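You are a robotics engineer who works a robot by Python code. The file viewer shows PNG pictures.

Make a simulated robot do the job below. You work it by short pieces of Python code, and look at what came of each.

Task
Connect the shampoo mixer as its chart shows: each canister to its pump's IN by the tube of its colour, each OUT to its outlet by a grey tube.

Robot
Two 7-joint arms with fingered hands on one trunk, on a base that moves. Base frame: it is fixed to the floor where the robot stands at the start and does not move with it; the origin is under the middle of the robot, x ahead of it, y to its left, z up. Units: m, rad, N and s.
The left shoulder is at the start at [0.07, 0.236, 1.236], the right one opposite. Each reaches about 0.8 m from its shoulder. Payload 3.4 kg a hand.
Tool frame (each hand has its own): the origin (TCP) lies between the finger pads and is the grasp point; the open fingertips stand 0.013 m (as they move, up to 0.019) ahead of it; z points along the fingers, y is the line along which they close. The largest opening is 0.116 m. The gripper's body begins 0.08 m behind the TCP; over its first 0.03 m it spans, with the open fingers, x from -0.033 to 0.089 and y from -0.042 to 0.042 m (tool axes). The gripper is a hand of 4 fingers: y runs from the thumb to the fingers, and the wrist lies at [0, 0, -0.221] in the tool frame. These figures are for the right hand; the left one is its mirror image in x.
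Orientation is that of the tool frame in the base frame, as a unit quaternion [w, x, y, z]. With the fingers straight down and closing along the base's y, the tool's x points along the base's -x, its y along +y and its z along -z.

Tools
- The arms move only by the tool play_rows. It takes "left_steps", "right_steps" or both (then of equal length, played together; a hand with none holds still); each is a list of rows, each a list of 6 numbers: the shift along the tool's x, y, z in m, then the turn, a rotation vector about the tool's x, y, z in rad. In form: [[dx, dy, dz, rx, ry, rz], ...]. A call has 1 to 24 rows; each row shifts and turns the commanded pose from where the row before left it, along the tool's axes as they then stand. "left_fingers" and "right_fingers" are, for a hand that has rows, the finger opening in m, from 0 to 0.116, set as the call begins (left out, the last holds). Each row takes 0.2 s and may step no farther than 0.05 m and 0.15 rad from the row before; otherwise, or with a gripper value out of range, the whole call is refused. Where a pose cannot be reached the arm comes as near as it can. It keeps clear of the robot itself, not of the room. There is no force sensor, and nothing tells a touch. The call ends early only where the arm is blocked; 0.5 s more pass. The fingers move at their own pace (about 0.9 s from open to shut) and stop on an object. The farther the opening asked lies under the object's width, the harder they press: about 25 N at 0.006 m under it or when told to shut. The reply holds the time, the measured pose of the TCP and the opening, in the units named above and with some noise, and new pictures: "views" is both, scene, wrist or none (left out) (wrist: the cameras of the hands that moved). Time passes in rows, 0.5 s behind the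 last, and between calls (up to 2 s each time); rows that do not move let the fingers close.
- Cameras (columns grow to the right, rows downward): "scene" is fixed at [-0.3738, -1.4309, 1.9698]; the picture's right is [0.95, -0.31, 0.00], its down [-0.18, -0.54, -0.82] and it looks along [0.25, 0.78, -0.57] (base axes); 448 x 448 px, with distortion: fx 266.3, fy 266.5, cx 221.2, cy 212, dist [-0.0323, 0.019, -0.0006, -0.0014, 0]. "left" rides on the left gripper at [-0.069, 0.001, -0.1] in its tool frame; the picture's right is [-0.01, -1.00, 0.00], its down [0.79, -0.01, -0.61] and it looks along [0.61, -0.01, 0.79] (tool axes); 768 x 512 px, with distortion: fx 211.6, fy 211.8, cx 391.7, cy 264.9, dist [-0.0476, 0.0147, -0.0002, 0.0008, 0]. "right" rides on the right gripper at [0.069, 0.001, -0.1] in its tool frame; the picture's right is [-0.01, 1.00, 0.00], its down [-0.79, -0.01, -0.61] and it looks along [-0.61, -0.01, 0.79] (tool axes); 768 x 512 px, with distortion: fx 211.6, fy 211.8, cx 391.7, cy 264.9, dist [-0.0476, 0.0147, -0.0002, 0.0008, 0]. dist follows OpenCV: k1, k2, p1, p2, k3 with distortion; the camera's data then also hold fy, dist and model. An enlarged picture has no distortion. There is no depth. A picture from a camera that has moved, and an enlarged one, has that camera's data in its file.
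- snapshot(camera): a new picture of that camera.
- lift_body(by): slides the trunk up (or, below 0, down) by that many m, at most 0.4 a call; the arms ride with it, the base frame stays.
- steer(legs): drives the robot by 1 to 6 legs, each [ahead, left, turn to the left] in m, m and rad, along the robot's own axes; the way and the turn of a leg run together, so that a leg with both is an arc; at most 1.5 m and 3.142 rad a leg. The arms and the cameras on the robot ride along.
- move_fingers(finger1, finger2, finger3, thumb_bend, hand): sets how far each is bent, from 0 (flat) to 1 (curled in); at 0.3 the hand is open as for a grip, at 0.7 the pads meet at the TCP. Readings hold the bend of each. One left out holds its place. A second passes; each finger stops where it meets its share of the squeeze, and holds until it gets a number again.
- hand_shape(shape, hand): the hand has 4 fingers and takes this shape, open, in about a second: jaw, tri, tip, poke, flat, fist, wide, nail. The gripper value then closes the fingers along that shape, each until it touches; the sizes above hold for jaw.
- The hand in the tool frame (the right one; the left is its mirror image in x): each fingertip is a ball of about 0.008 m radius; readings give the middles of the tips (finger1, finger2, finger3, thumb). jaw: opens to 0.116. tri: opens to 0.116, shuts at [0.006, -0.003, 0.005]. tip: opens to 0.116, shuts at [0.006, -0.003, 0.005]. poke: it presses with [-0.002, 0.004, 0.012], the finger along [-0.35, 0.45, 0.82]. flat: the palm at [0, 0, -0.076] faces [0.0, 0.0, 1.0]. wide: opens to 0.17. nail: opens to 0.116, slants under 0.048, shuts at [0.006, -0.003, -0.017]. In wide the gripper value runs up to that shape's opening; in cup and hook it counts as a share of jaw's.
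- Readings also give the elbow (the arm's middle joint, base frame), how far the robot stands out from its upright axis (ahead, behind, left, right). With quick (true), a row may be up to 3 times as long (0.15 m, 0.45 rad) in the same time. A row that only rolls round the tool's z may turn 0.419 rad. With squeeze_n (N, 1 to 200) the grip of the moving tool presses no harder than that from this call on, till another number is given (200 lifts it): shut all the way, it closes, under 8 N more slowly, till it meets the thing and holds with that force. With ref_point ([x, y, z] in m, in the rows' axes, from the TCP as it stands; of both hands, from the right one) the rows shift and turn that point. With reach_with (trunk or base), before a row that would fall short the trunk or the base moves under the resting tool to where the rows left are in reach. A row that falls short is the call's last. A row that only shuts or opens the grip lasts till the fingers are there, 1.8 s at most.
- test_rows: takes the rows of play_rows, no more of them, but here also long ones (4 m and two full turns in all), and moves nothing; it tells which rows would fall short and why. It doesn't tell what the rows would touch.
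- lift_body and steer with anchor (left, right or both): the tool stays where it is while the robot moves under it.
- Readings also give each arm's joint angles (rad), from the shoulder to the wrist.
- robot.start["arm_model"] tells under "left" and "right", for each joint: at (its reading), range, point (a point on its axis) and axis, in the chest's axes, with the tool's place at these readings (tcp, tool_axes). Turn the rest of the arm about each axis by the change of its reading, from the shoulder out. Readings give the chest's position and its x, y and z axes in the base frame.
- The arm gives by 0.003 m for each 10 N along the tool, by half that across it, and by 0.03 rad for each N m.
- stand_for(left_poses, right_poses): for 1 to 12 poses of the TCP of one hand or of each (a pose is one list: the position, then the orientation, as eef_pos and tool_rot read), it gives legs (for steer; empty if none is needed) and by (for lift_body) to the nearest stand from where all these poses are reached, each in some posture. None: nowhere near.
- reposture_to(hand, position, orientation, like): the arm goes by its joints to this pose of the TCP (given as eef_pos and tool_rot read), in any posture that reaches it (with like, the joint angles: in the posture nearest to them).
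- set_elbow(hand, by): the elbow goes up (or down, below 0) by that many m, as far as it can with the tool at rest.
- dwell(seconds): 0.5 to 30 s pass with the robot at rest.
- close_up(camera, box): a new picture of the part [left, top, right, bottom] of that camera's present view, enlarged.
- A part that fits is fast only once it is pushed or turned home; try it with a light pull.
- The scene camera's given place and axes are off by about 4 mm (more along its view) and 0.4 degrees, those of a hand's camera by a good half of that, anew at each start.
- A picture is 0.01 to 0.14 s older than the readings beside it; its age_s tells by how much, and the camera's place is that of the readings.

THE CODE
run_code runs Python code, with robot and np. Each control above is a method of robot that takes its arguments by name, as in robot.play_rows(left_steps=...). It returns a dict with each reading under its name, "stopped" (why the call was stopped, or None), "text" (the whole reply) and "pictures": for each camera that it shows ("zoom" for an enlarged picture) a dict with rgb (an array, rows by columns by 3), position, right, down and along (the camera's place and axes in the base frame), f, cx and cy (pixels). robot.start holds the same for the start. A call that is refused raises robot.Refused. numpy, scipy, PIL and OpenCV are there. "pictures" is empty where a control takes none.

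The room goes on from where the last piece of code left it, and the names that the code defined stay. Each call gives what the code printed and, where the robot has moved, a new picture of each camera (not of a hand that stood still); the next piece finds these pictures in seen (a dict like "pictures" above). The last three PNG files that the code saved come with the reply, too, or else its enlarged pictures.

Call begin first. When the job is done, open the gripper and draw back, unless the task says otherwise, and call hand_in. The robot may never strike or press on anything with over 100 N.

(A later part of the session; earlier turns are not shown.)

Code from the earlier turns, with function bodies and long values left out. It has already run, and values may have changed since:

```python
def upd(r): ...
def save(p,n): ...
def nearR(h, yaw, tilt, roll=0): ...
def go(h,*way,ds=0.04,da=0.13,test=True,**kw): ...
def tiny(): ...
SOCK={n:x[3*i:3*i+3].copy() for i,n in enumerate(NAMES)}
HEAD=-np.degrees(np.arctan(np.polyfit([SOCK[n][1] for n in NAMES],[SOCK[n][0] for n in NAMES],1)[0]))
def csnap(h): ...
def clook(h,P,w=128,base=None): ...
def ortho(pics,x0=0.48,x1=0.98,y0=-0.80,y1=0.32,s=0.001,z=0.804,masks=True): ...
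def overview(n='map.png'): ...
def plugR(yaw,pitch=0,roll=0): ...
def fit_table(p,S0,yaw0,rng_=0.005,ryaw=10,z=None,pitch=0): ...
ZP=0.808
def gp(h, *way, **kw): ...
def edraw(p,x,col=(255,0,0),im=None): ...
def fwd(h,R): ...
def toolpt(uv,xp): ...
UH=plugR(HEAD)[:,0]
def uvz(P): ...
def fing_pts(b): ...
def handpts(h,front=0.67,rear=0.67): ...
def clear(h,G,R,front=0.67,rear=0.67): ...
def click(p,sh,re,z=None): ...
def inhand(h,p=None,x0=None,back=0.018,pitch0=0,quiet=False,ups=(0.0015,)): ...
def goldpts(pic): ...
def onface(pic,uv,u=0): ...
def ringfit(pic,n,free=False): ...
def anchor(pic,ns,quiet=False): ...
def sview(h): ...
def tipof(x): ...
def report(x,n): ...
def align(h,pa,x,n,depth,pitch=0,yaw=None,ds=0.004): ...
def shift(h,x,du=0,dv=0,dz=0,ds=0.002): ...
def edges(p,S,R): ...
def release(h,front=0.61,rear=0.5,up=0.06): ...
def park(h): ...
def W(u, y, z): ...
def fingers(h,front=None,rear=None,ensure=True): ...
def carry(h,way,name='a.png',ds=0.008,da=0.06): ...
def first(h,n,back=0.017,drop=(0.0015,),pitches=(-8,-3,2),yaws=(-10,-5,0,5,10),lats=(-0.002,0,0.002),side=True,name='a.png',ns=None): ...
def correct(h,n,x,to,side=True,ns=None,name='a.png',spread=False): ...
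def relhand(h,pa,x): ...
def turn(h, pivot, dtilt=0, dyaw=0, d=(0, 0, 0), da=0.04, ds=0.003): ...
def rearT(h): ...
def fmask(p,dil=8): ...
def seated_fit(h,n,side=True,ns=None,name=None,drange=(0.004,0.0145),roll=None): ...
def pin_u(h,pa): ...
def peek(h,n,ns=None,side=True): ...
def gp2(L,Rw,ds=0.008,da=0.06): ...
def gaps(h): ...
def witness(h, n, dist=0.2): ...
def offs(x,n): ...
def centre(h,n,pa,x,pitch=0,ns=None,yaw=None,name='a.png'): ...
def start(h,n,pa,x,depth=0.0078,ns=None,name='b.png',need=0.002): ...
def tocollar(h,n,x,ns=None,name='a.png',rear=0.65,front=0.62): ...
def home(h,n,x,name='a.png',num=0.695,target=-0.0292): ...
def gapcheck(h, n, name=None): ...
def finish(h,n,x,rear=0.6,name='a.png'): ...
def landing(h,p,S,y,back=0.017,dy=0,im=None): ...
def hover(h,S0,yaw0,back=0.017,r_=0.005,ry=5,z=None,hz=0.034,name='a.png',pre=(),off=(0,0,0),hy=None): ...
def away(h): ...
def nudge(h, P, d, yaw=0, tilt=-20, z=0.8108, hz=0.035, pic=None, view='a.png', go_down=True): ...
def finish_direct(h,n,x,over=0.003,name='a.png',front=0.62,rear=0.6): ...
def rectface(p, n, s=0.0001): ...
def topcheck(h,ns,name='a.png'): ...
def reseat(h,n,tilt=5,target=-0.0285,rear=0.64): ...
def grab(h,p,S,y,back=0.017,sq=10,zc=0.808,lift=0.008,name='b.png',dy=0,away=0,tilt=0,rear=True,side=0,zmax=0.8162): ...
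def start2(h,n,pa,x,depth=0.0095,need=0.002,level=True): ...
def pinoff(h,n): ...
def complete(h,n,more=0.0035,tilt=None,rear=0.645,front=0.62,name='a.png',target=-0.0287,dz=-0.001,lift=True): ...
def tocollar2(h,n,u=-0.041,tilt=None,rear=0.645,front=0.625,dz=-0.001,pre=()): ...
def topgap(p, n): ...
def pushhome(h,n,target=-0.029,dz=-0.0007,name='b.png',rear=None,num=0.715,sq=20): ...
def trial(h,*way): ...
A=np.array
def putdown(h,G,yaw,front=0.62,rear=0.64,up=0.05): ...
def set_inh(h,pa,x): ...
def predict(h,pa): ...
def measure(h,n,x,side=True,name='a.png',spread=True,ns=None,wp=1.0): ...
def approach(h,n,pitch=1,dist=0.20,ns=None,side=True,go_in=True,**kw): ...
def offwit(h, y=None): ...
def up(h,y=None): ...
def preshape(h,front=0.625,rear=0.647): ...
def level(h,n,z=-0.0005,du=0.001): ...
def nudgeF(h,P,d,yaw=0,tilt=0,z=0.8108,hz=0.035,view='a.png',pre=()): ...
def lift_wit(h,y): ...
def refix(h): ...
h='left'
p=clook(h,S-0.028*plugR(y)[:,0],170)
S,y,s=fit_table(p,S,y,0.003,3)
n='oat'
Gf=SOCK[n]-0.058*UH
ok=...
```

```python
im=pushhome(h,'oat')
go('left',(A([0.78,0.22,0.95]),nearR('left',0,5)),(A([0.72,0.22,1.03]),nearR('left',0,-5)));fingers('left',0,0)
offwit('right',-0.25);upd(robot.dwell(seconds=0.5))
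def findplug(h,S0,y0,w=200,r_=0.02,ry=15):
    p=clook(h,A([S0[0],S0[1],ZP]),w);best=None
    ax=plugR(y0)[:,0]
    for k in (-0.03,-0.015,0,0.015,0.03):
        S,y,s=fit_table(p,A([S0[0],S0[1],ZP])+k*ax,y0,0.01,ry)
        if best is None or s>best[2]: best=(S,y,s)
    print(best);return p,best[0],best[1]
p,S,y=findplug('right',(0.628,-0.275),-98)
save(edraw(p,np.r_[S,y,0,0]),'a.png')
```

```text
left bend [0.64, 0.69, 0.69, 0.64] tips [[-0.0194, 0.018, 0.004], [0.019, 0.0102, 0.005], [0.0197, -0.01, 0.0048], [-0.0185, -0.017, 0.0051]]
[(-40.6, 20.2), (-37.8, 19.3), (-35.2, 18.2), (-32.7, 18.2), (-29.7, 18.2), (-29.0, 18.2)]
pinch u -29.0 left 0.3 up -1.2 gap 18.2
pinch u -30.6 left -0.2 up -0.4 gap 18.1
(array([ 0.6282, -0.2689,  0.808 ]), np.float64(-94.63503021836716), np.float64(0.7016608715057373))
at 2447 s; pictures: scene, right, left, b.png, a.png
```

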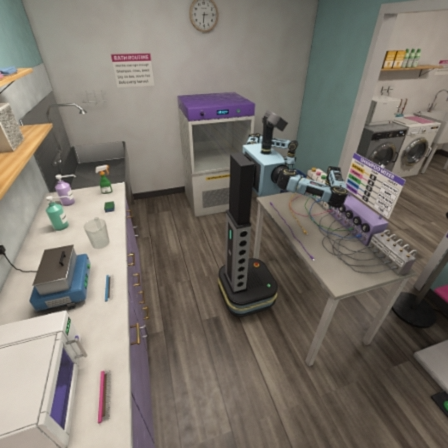

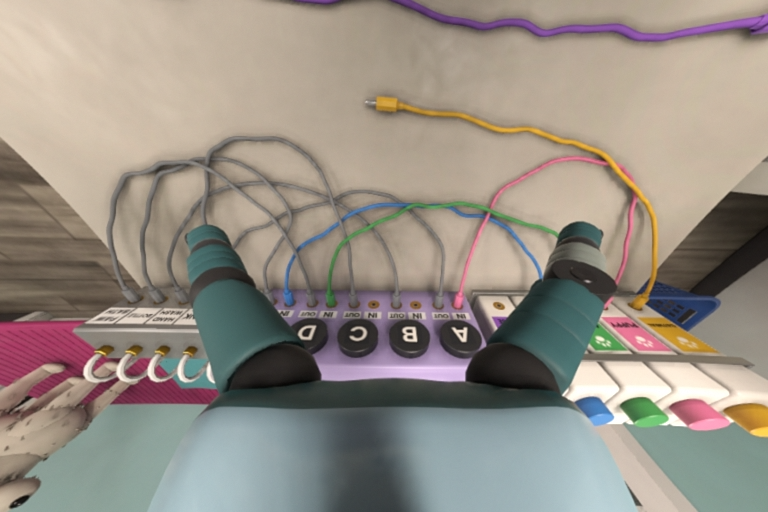

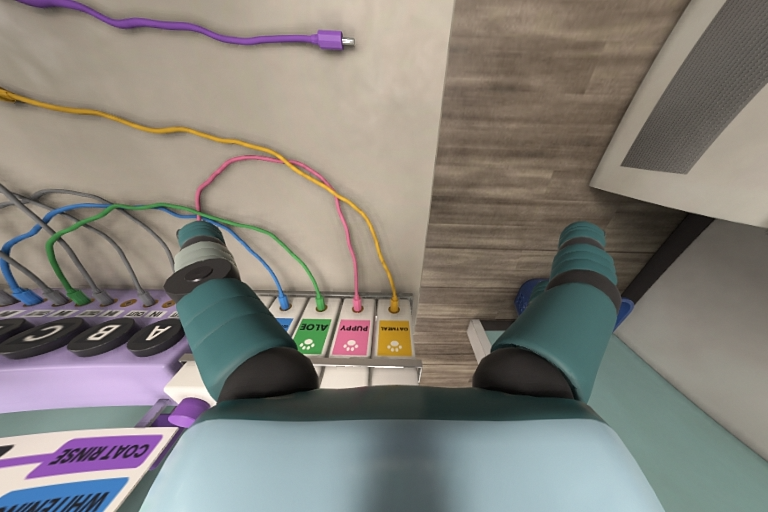

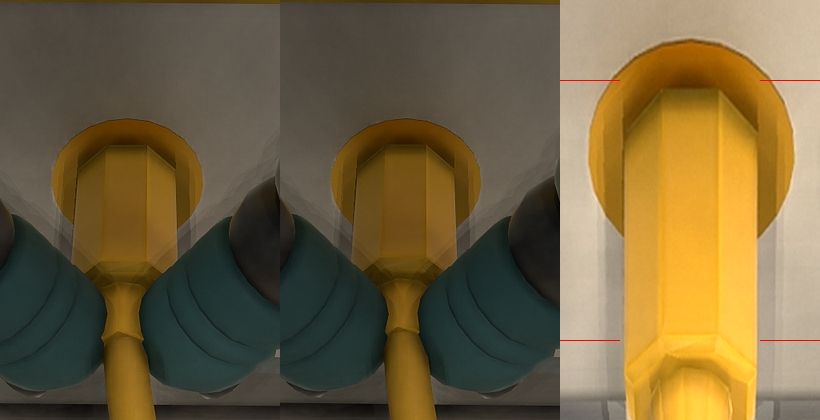

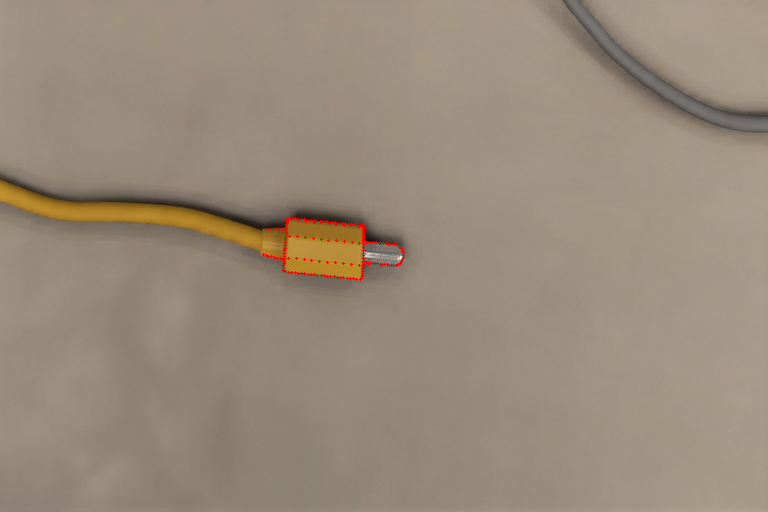

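```python
h='right'
gp(h,(A([0.66,-0.25,0.94]),-55,0))
preshape(h,0.62,0.625)
p,S,y=hover(h,S[:2],y,back=0.018,pre=[(A([0.63,-0.25,0.88]),y,0)],r_=0.005,ry=6,name='c.png')
ok=grab(h,p,S,y,back=0.018,zmax=0.817,dy=-6);print(ok)
n='Bi';Gf=SOCK[n]-0.058*UH;Gf[2]=0.848
if ok and refix(h):
    ok=carry(h,[(A([0.64,-0.235,0.88]),-90,2),(A([0.72,-0.205,0.93]),-55,2),(A([0.81,-0.20,0.905]),-15,4),(A([0.863,-0.204,0.875]),HEAD,6),(Gf,HEAD,6)])
```

```text
pre [0.62, 0.62, 0.62, 0.62] (np.float64(0.0398), np.float64(0.0392))
plug [ 0.6305 -0.2695  0.808 ] -94.8 score 0.70 shift [ 0.0024 -0.0006  0.    ]
right bend [0.68, 0.67, 0.67, 0.7] tips [[0.0187, 0.0113, 0.0047], [-0.0195, 0.0119, 0.0049], [-0.0187, -0.0121, 0.0048], [0.0182, -0.0074, 0.005]]
tcp z 0.8144 0.8143 0.8157 gaps (np.float64(0.024), np.float64(0.0187))
True
gaps 0.0240 0.0187 | gaps 0.0240 0.0183 | gaps 0.0240 0.0183 | gaps 0.0240 0.0183 | gaps 0.0240 0.0183 |
at 2479 s; pictures: scene, right, c.png, b.png, a.png
```

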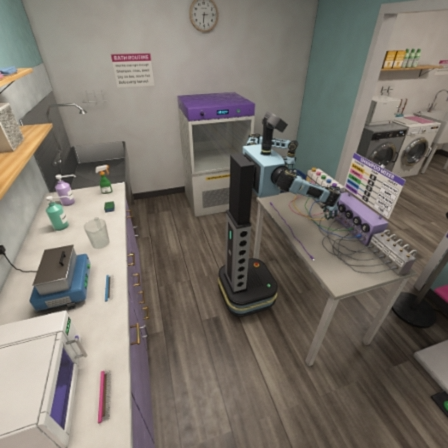

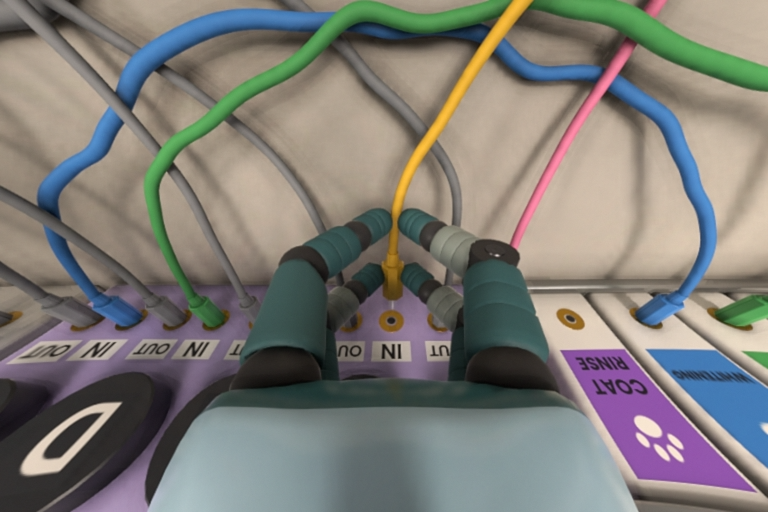

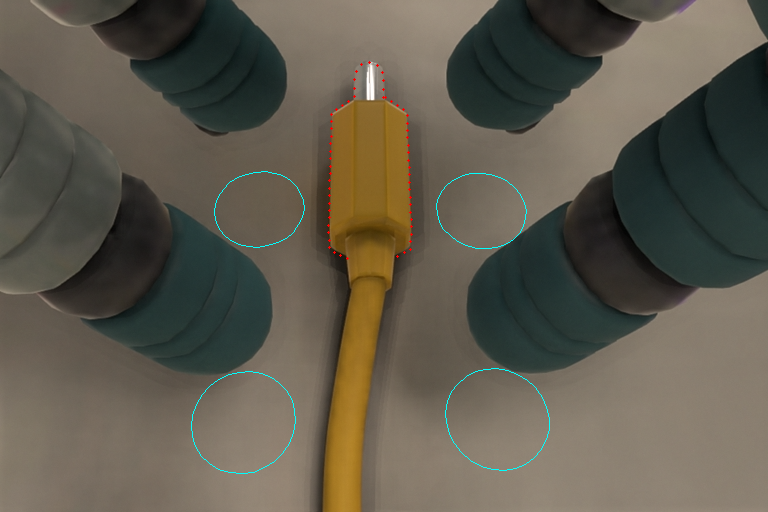

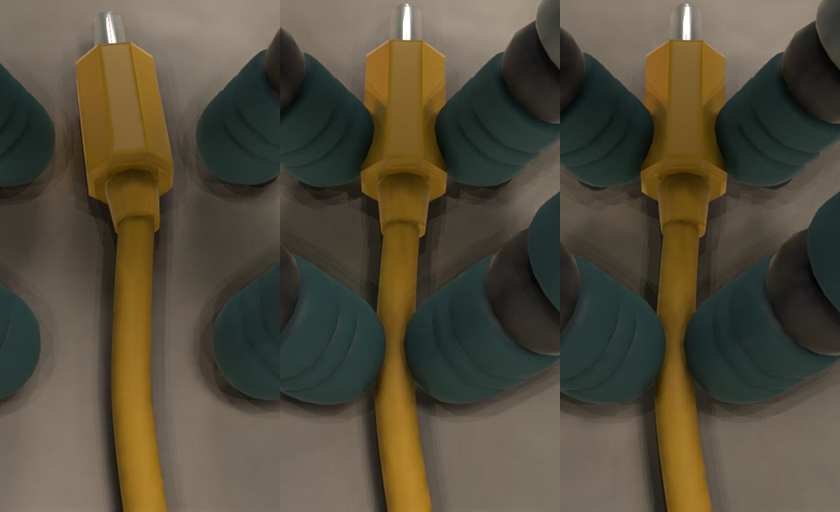

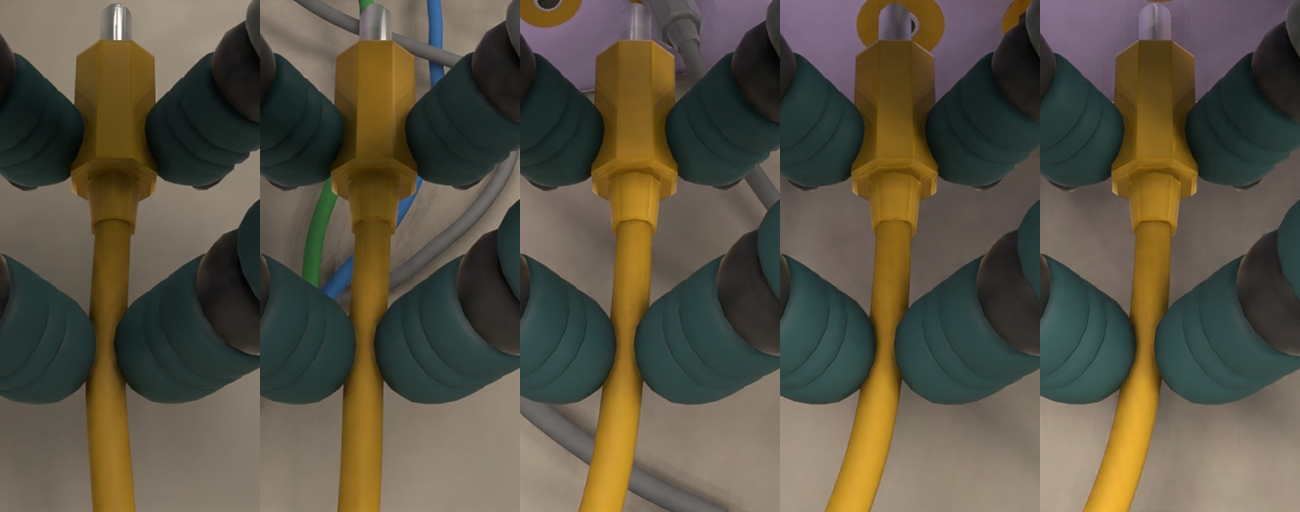

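```python
x,pa=approach(h,'Bi',pitch=6,dist=0.20,ns=[],back=0.0178)
```

```text
tip depth -28.0 left 0.1 up 6.1 mm; yaw err -0.4 pitch 8.7 roll -3
rel. hand: yaw -0.7 pitch 2.7 | pinch back 17.5 side -1.4 above axis 1.1 mm, score 0.505
clear ('pump', np.float64(0.0111))
   pred -5.3 0.5 -0.3 | tip depth -5.1 left 0.4 up -0.0 mm; yaw err -0.8 pitch 7.4 roll -3
   pred -2.8 -0.6 -0.5 | tip depth -2.8 left -0.5 up -0.1 mm; yaw err -0.3 pitch 7.2 roll -3
(np.float64(0.024), np.float64(0.0183))
extra tilt 5.0 ('pump', np.float64(0.0021)) raise 2.0
pinch u -25.0 left -1.1 up -1.2 gap 24.0
depth by travel 6.4 (np.float64(0.024), np.float64(0.0193))
at 2495 s; pictures: scene, right, left, a.png, b.png
```

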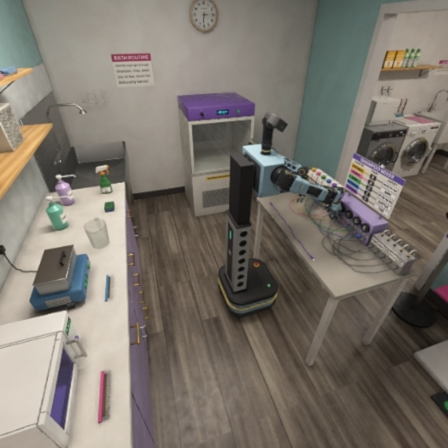

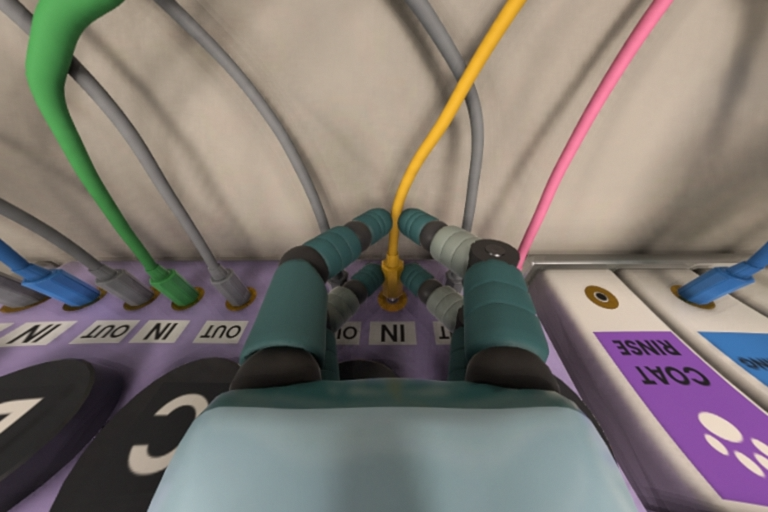

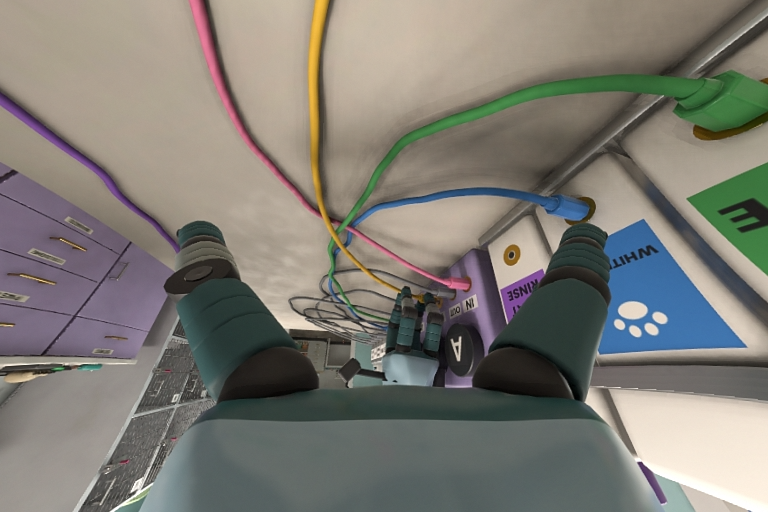

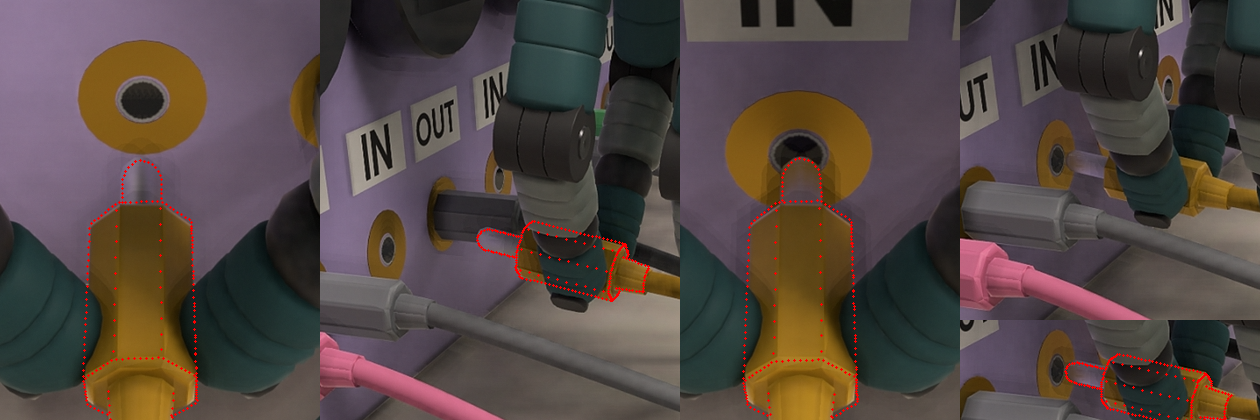

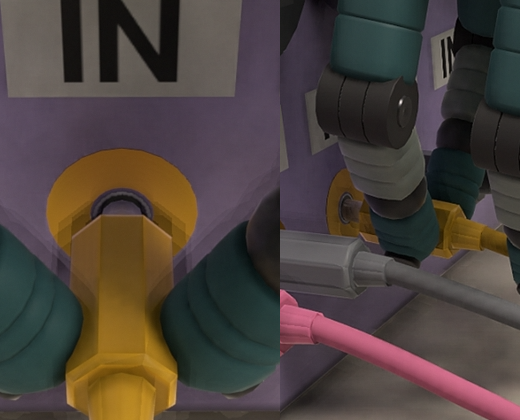

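```python
i0=level(h,'Bi',z=0.0006,du=0.0008);shift(h,x,0.0015);i1=peek(h,'Bi');save(np.hstack([i0,i1]),'b.png')
```

```text
pinch u -23.2 left -1.1 up -0.1 gap 24.0
pinch u -22.4 left -1.2 up -0.0 gap 24.0
at 2499 s; pictures: scene, b.png
```

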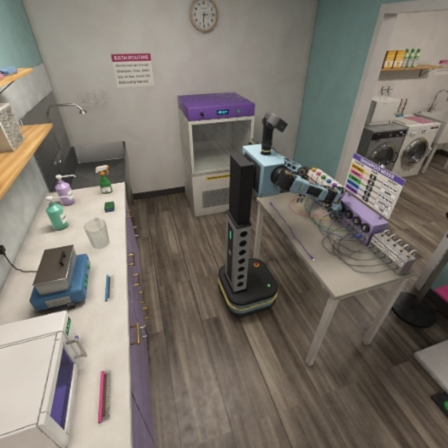

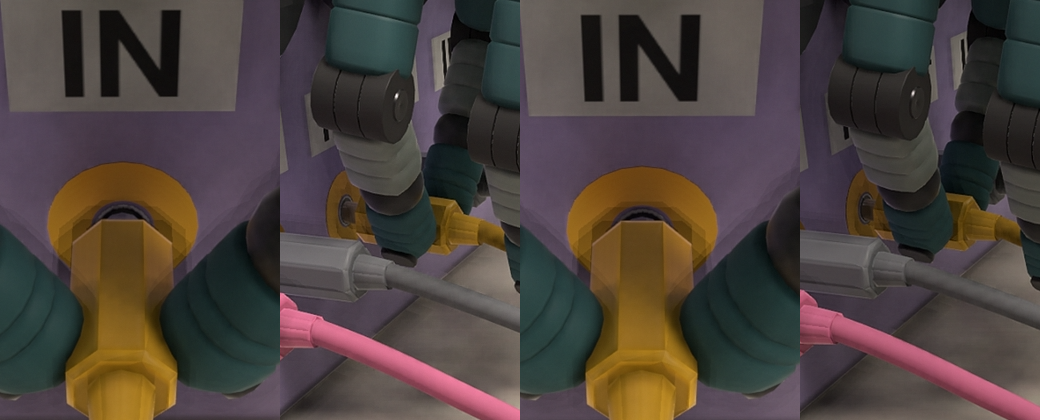

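```python
im=complete(h,'Bi',more=0.001,front=0.632,rear=0.65)
```

```text
pinch u -22.4 left -1.1 up 0.8 gap 24.0
pinch u -40.7 left 0.2 up -0.5 gap 35.9
at 2508 s; pictures: scene, right, a.png
```

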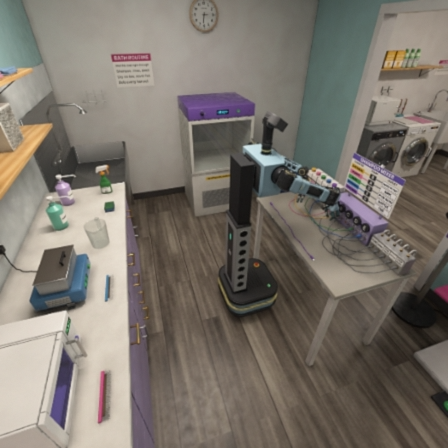

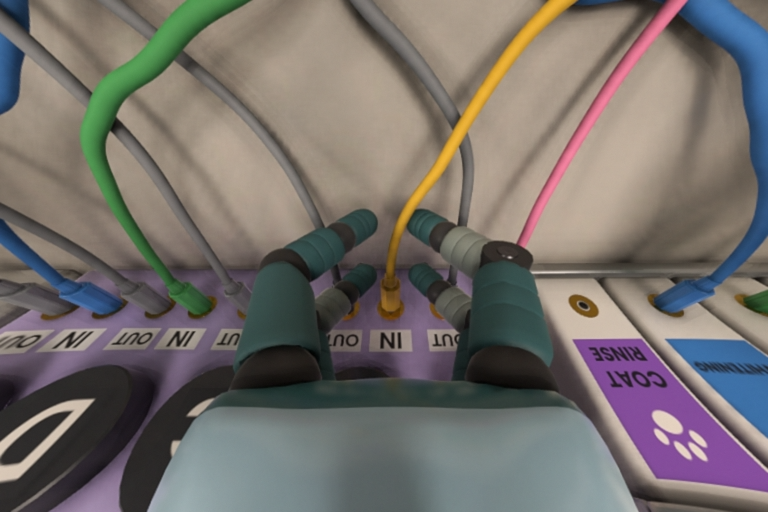

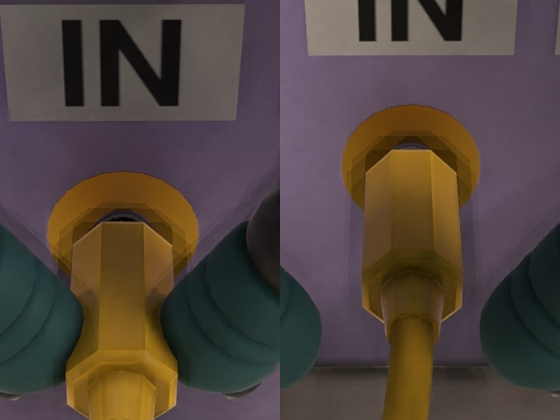

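```python
im=pushhome(h,'Bi')
offwit('left',0.20)
go('right',(A([0.78,-0.22,0.95]),nearR('right',0,5)),(A([0.66,-0.48,0.98]),nearR('right',-30,-5)));fingers('right',0,0);upd(robot.dwell(seconds=0.5))
p,S,y=findplug('right',(0.526,-0.497),-92)
save(edraw(p,np.r_[S,y,0,0]),'a.png')
trial('right',(A([0.56,-0.48,0.90]),-80,0),(A([0.527,-0.48,0.85]),-92,0),(A([0.527,-0.48,0.808]),-92,0),(A([0.56,-0.46,0.88]),-85,0),(A([0.70,-0.38,0.93]),-50,0),(SOCK['Ci']-0.02*UH,0,8))
```

```text
right bend [0.65, 0.69, 0.69, 0.65] tips [[0.019, 0.0167, 0.0046], [-0.019, 0.0091, 0.005], [-0.018, -0.0099, 0.0046], [0.0189, -0.0155, 0.005]]
[(-40.6, 19.0), (-38.6, 19.0), (-36.1, 17.9), (-32.7, 17.0), (-31.3, 17.0), (-29.1, 17.7), (-28.8, 18.4)]
pinch u -28.8 left 0.2 up -0.4 gap 18.4
pinch u -29.5 left 0.5 up -0.2 gap 16.6
go err (array([ 0.0015, -0.0002, -0.0026]), array([ 0.345 , -0.3452, -0.0681]))
(array([ 0.5264, -0.4953,  0.808 ]), np.float64(-90.5305865814834), np.float64(0.6954121589660645))
9 every row is in reach
right fingertips at the last pose, as now bent (base frame): [[0.871, -0.192, 0.857], [0.908, -0.191, 0.863], [0.908, -0.378, 0.866], [0.871, -0.375, 0.858]]
at 2538 s; pictures: scene, right, left, b.png, a.png
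```

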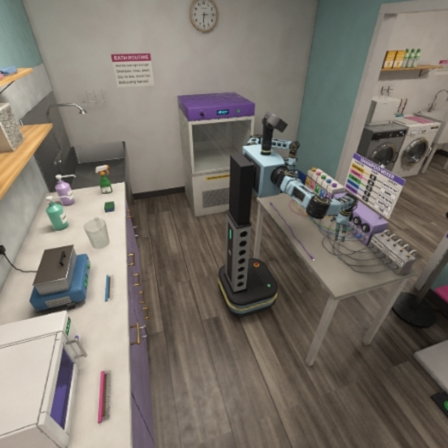

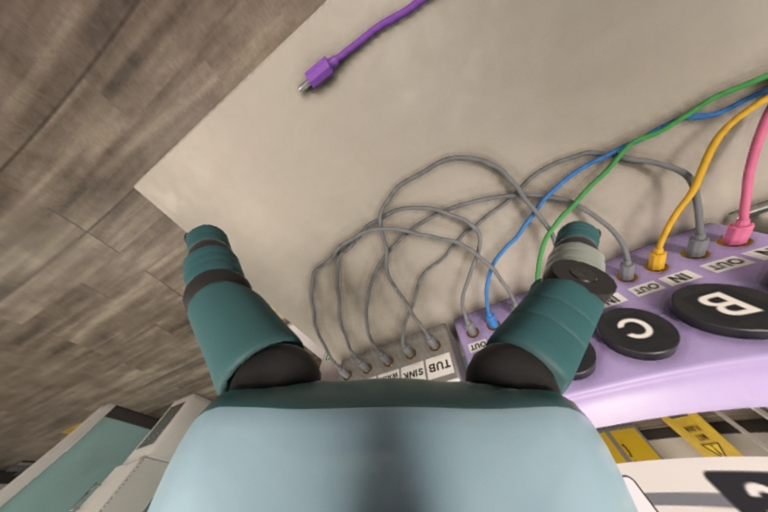

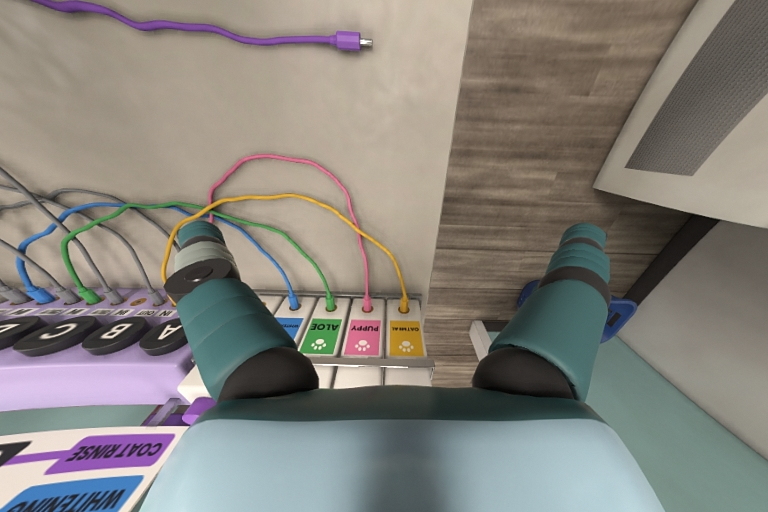

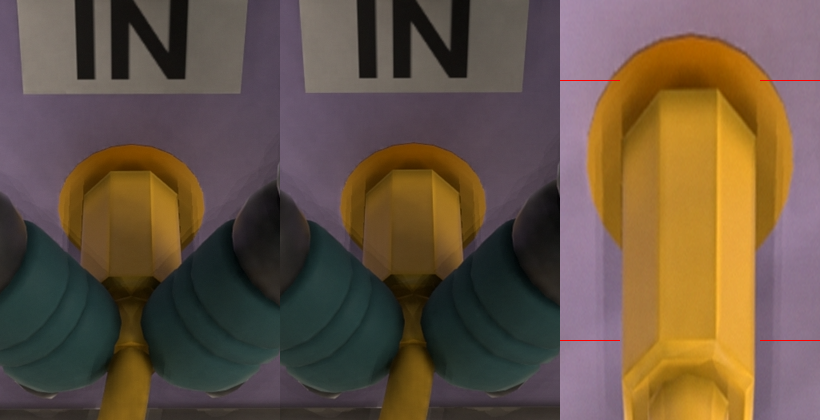

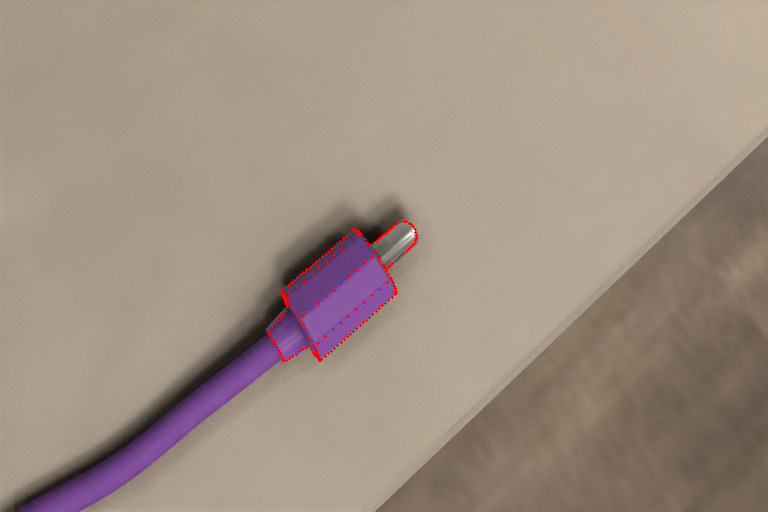

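```python
h='right'
gp(h,(A([0.57,-0.48,0.91]),-75,0))
preshape(h,0.62,0.645)
p,S,y=hover(h,S[:2],y,back=0.018,pre=[(A([0.53,-0.478,0.87]),y,0)],r_=0.005,ry=6,name='c.png')
ok=grab(h,p,S,y,back=0.018,zmax=0.817);print(ok)
n='Ci';Gf=SOCK[n]-0.058*UH;Gf[2]=0.848
if ok and refix(h):
    ok=carry(h,[(A([0.56,-0.475,0.87]),-85,2),(A([0.69,-0.44,0.92]),-65,2),(A([0.80,-0.34,0.92]),-30,4),(A([0.862,-0.283,0.88]),HEAD,6),(Gf,HEAD,6)])
```

```text
go err (array([-0.0018,  0.0001,  0.0027]), array([-0.2516,  0.0486,  0.1143]))
pre [0.64, 0.62, 0.62, 0.64] (np.float64(0.04), np.float64(0.0323))
plug [ 0.5286 -0.4945  0.808 ] -91.6 score 0.67 shift [0.0022 0.0008 0.    ]
right bend [0.69, 0.67, 0.67, 0.7] tips [[0.0191, 0.0088, 0.0065], [-0.0189, 0.0138, 0.0047], [-0.0189, -0.0119, 0.0054], [0.019, -0.007, 0.0057]]
tcp z 0.8133 0.8146 0.816 gaps (np.float64(0.0257), np.float64(0.0158))
True
gaps 0.0257 0.0158 | gaps 0.0257 0.0158 | gaps 0.0257 0.0158 | gaps 0.0257 0.0158 | gaps 0.0257 0.0158 |
at 2570 s; pictures: scene, right, c.png, b.png, a.png
```

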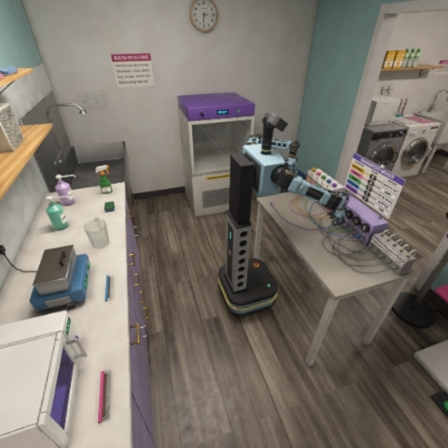

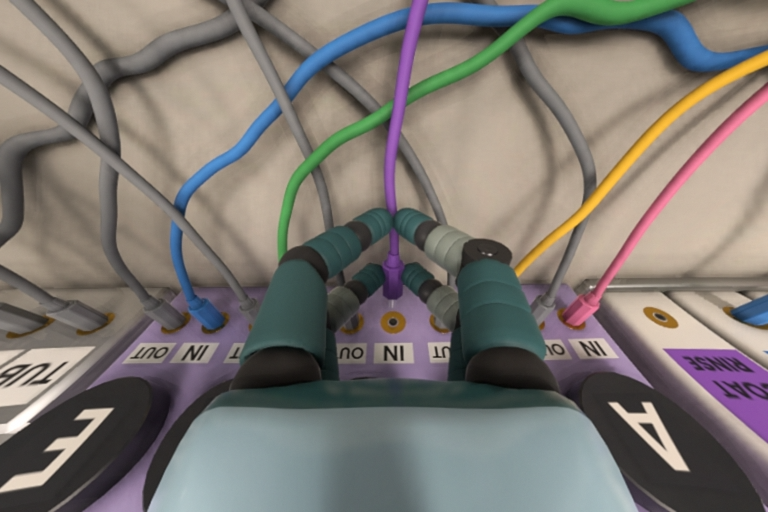

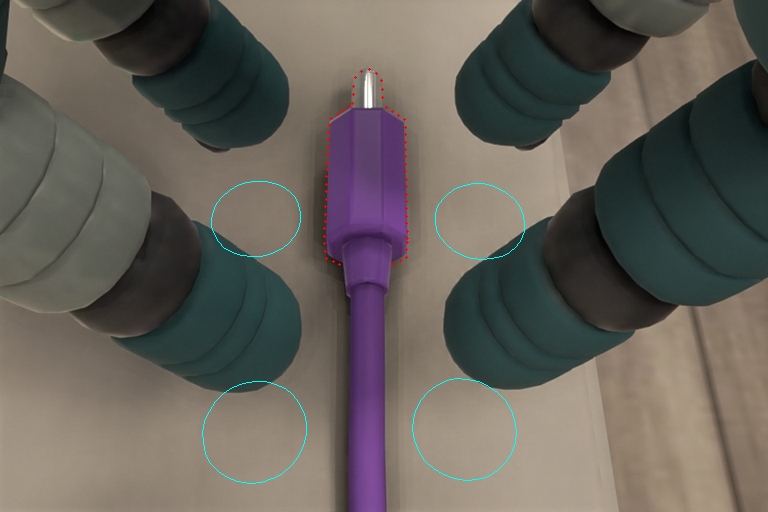

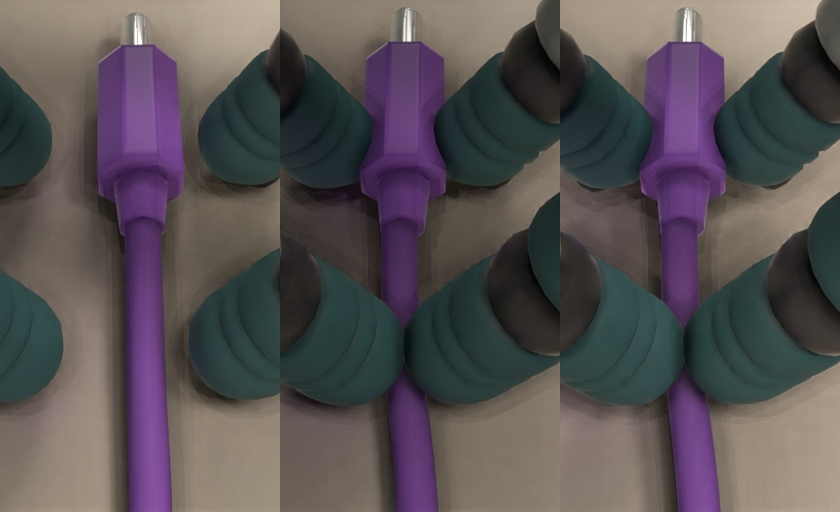

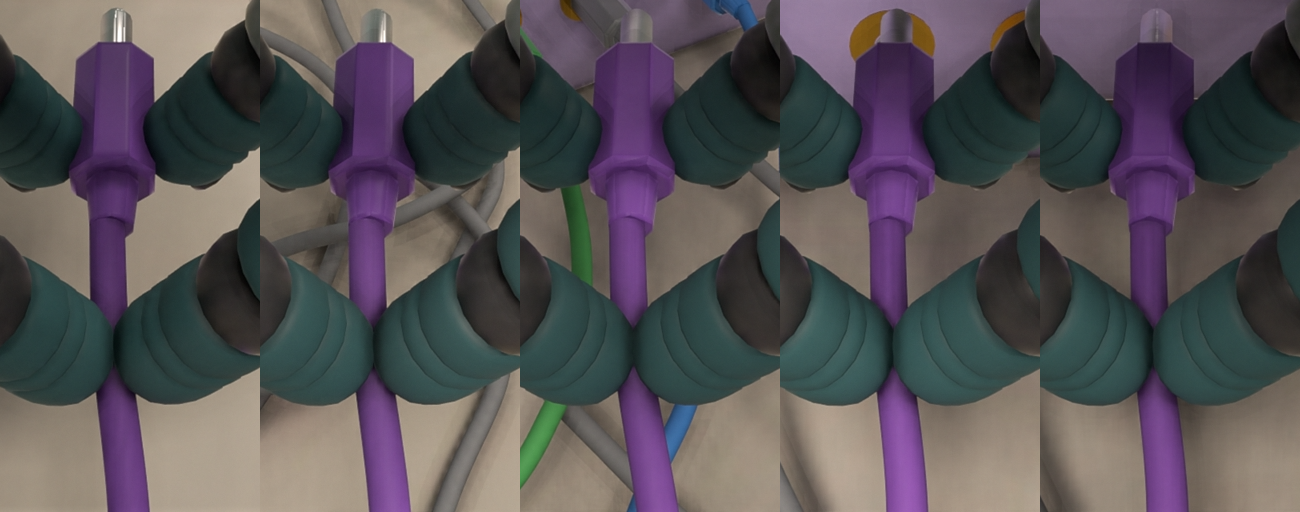

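```python
x,pa=approach(h,'Ci',pitch=6,dist=0.20,ns=[],back=0.0175)
```

```text
tip depth -27.2 left -1.5 up 2.7 mm; yaw err -1.4 pitch 5.4 roll -3
rel. hand: yaw -1.6 pitch -0.6 | pinch back 17.2 side -1.7 above axis 1.0 mm, score 0.433
clear ('pump', np.float64(0.0136))
   pred -6.1 0.7 0.8 | tip depth -5.6 left 0.6 up 0.8 mm; yaw err -0.2 pitch 6.6 roll -5
   pred -2.9 -0.3 0.2 | tip depth -2.5 left -0.3 up 0.4 mm; yaw err -0.1 pitch 6.8 roll -5
(np.float64(0.0257), np.float64(0.0158))
extra tilt 3.0 ('pump', np.float64(0.0027)) raise 1.8
pinch u -24.6 left -0.6 up -1.0 gap 25.7
depth by travel 7.0 (np.float64(0.0257), np.float64(0.0158))
at 2586 s; pictures: scene, right, left, a.png, b.png
```

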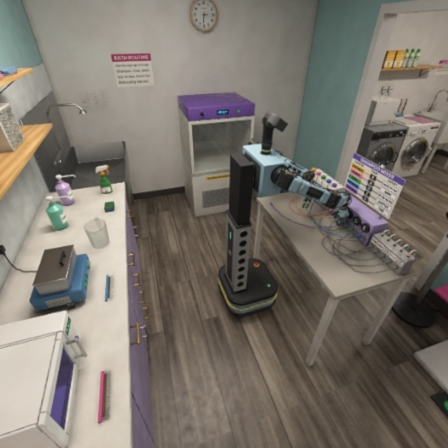

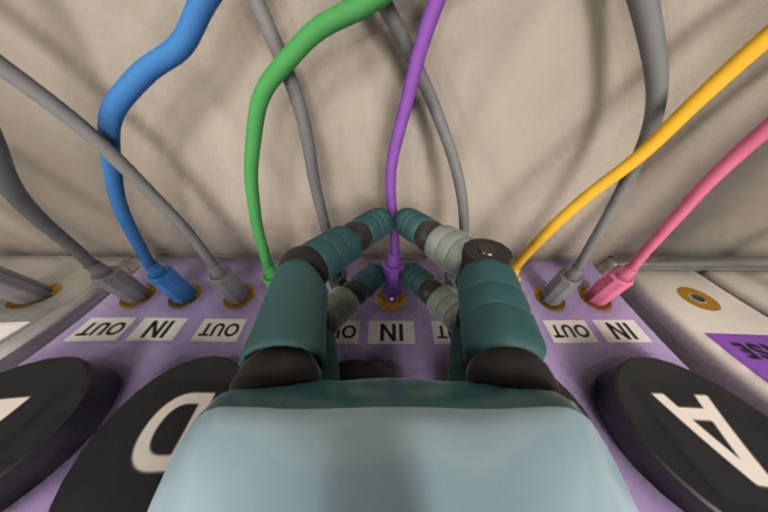

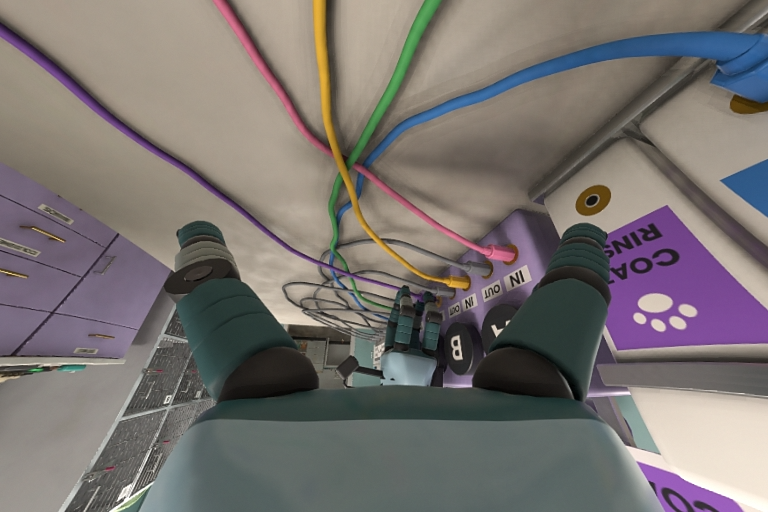

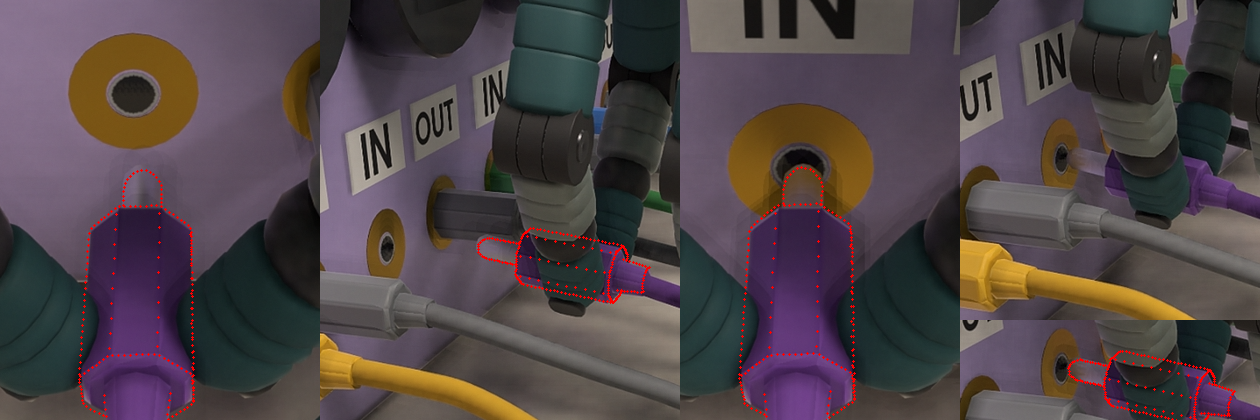

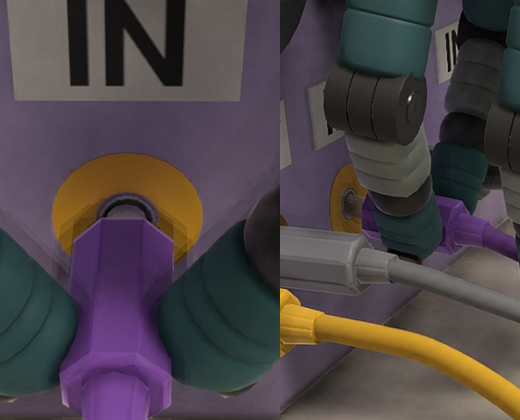

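```python
save(level(h,'Ci',z=0.0004,du=0.001),'b.png')
im=complete(h,'Ci',more=0.0025,front=0.632,rear=0.65)
```

```text
pinch u -23.7 left -0.7 up -0.2 gap 25.7
pinch u -21.9 left -0.8 up 0.5 gap 25.7
pinch u -40.8 left 0.6 up -1.0 gap 35.8
at 2596 s; pictures: scene, right, b.png, a.png
```

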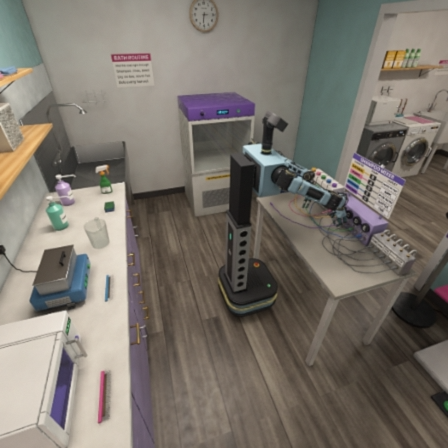

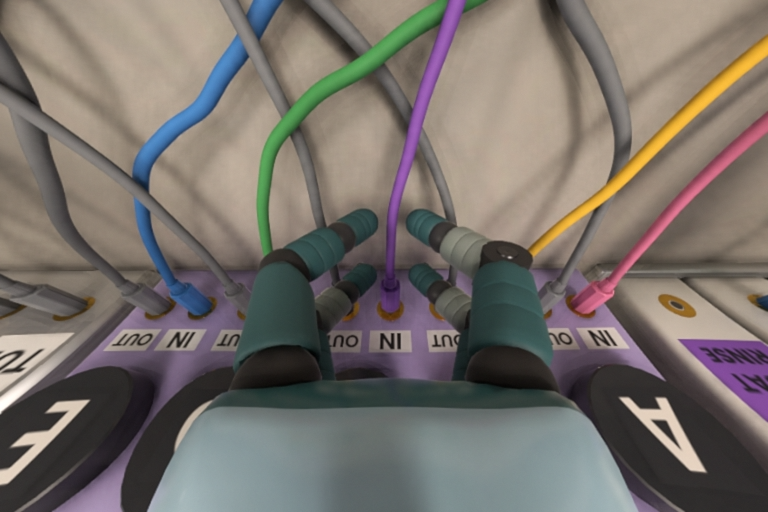

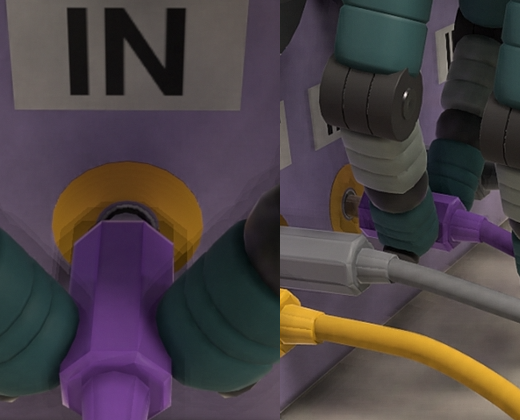

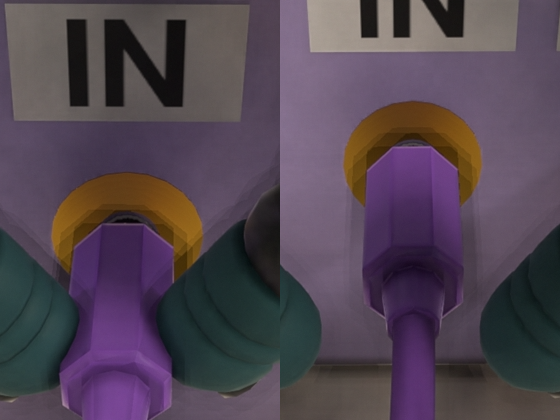

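```python
im=pushhome(h,'Ci')
go('right',(A([0.78,-0.30,0.95]),nearR('right',0,5)),(A([0.72,-0.42,1.03]),nearR('right',0,-5)));fingers('right',0,0)
offwit('left',0.08);upd(robot.dwell(seconds=0.5))
ps=overview()
```

```text
right bend [0.65, 0.69, 0.69, 0.65] tips [[0.0193, 0.0151, 0.0047], [-0.0184, 0.0096, 0.005], [-0.0191, -0.0098, 0.0052], [0.0191, -0.0149, 0.0047]]
[(-40.8, 19.4), (-39.1, 19.4), (-36.2, 18.6), (-32.5, 18.6), (-30.5, 18.6), (-30.4, 18.5), (-28.6, 19.6)]
pinch u -28.6 left 0.1 up -0.6 gap 19.6
pinch u -29.9 left 0.2 up -0.0 gap 17.0
go err (array([-0.0017,  0.0028, -0.0006]), array([-0.02  , -0.6433, -0.4581]))
at 2627 s; pictures: scene, right, left, b.png, map.png
```

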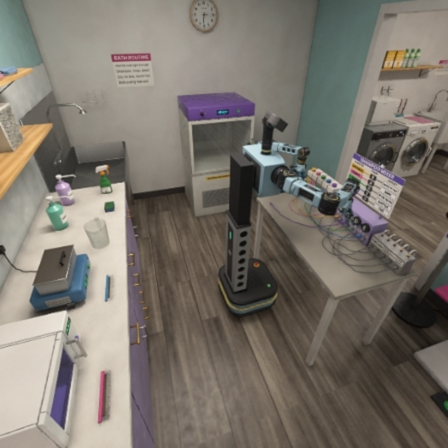

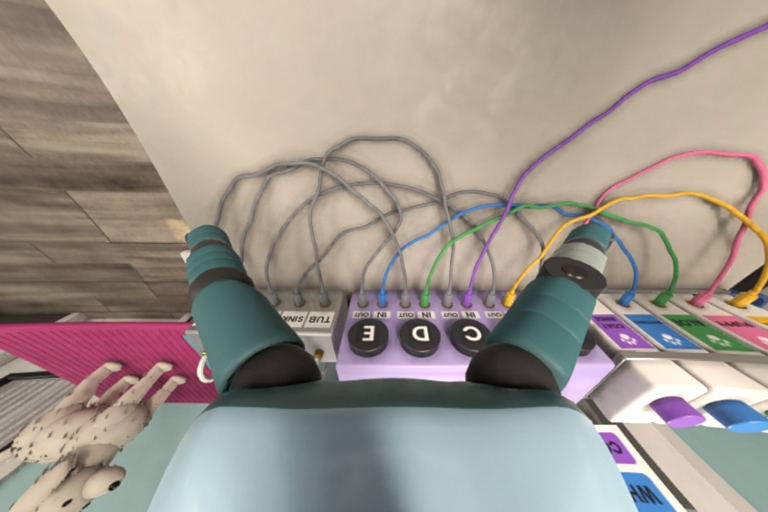

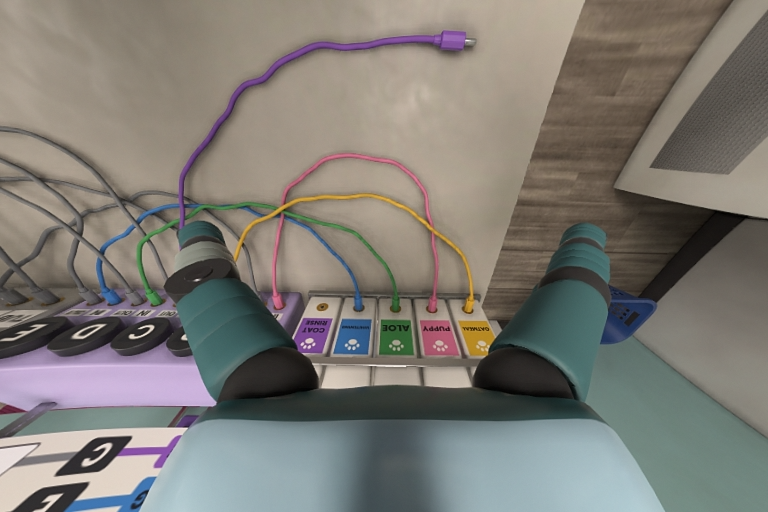

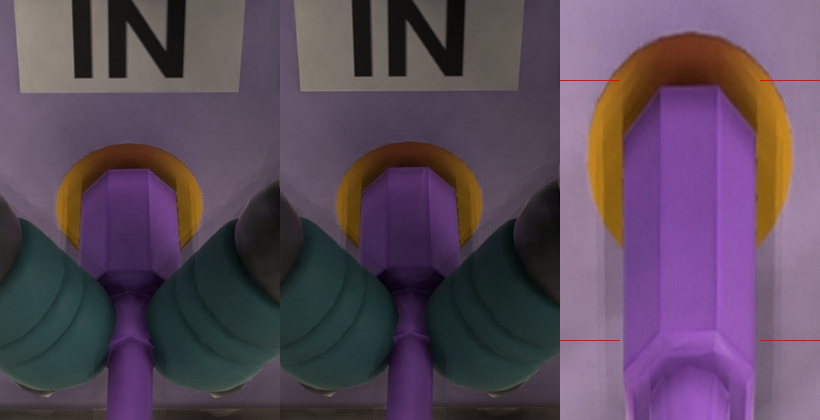

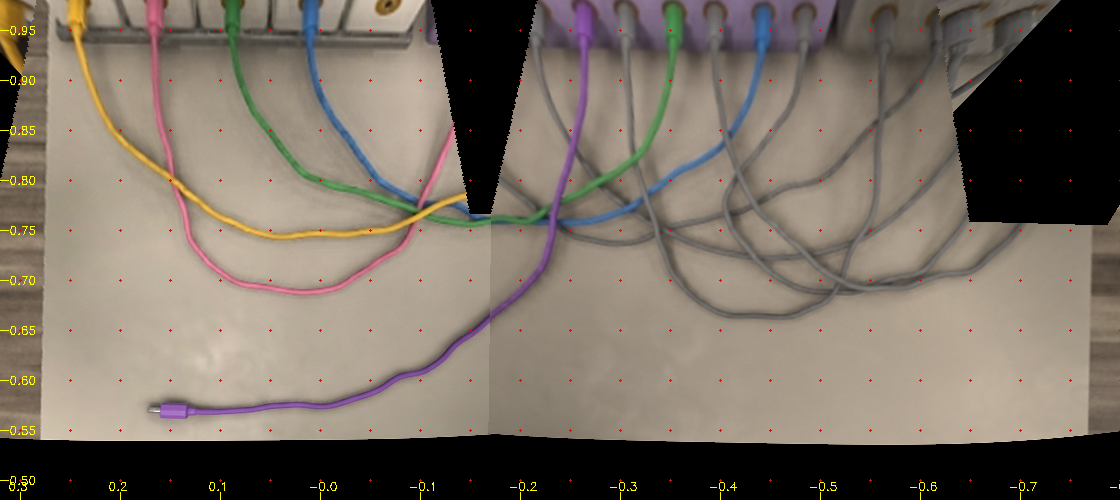

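```python
r=upd(robot.steer(legs=[[0,-0.09,0]]));print(r['robot x, y, heading'])
trial('left',(A([0.62,0.12,0.92]),60,0),(A([0.572,0.143,0.87]),88,0),(A([0.570,0.143,0.808]),88,0),(A([0.60,0.12,0.88]),80,2),(A([0.70,0.04,0.95]),45,2),(SOCK['coat']-0.02*UH,0,6));tiny()
```

```text
[0.3055, -0.1565, -0.0]
9 every row is in reach
left fingertips at the last pose, as now bent (base frame): [[0.877, -0.14, 0.858], [0.915, -0.143, 0.864], [0.915, 0.044, 0.861], [0.878, 0.044, 0.857]]
at 2629 s; pictures: scene, right, left, t.png
```

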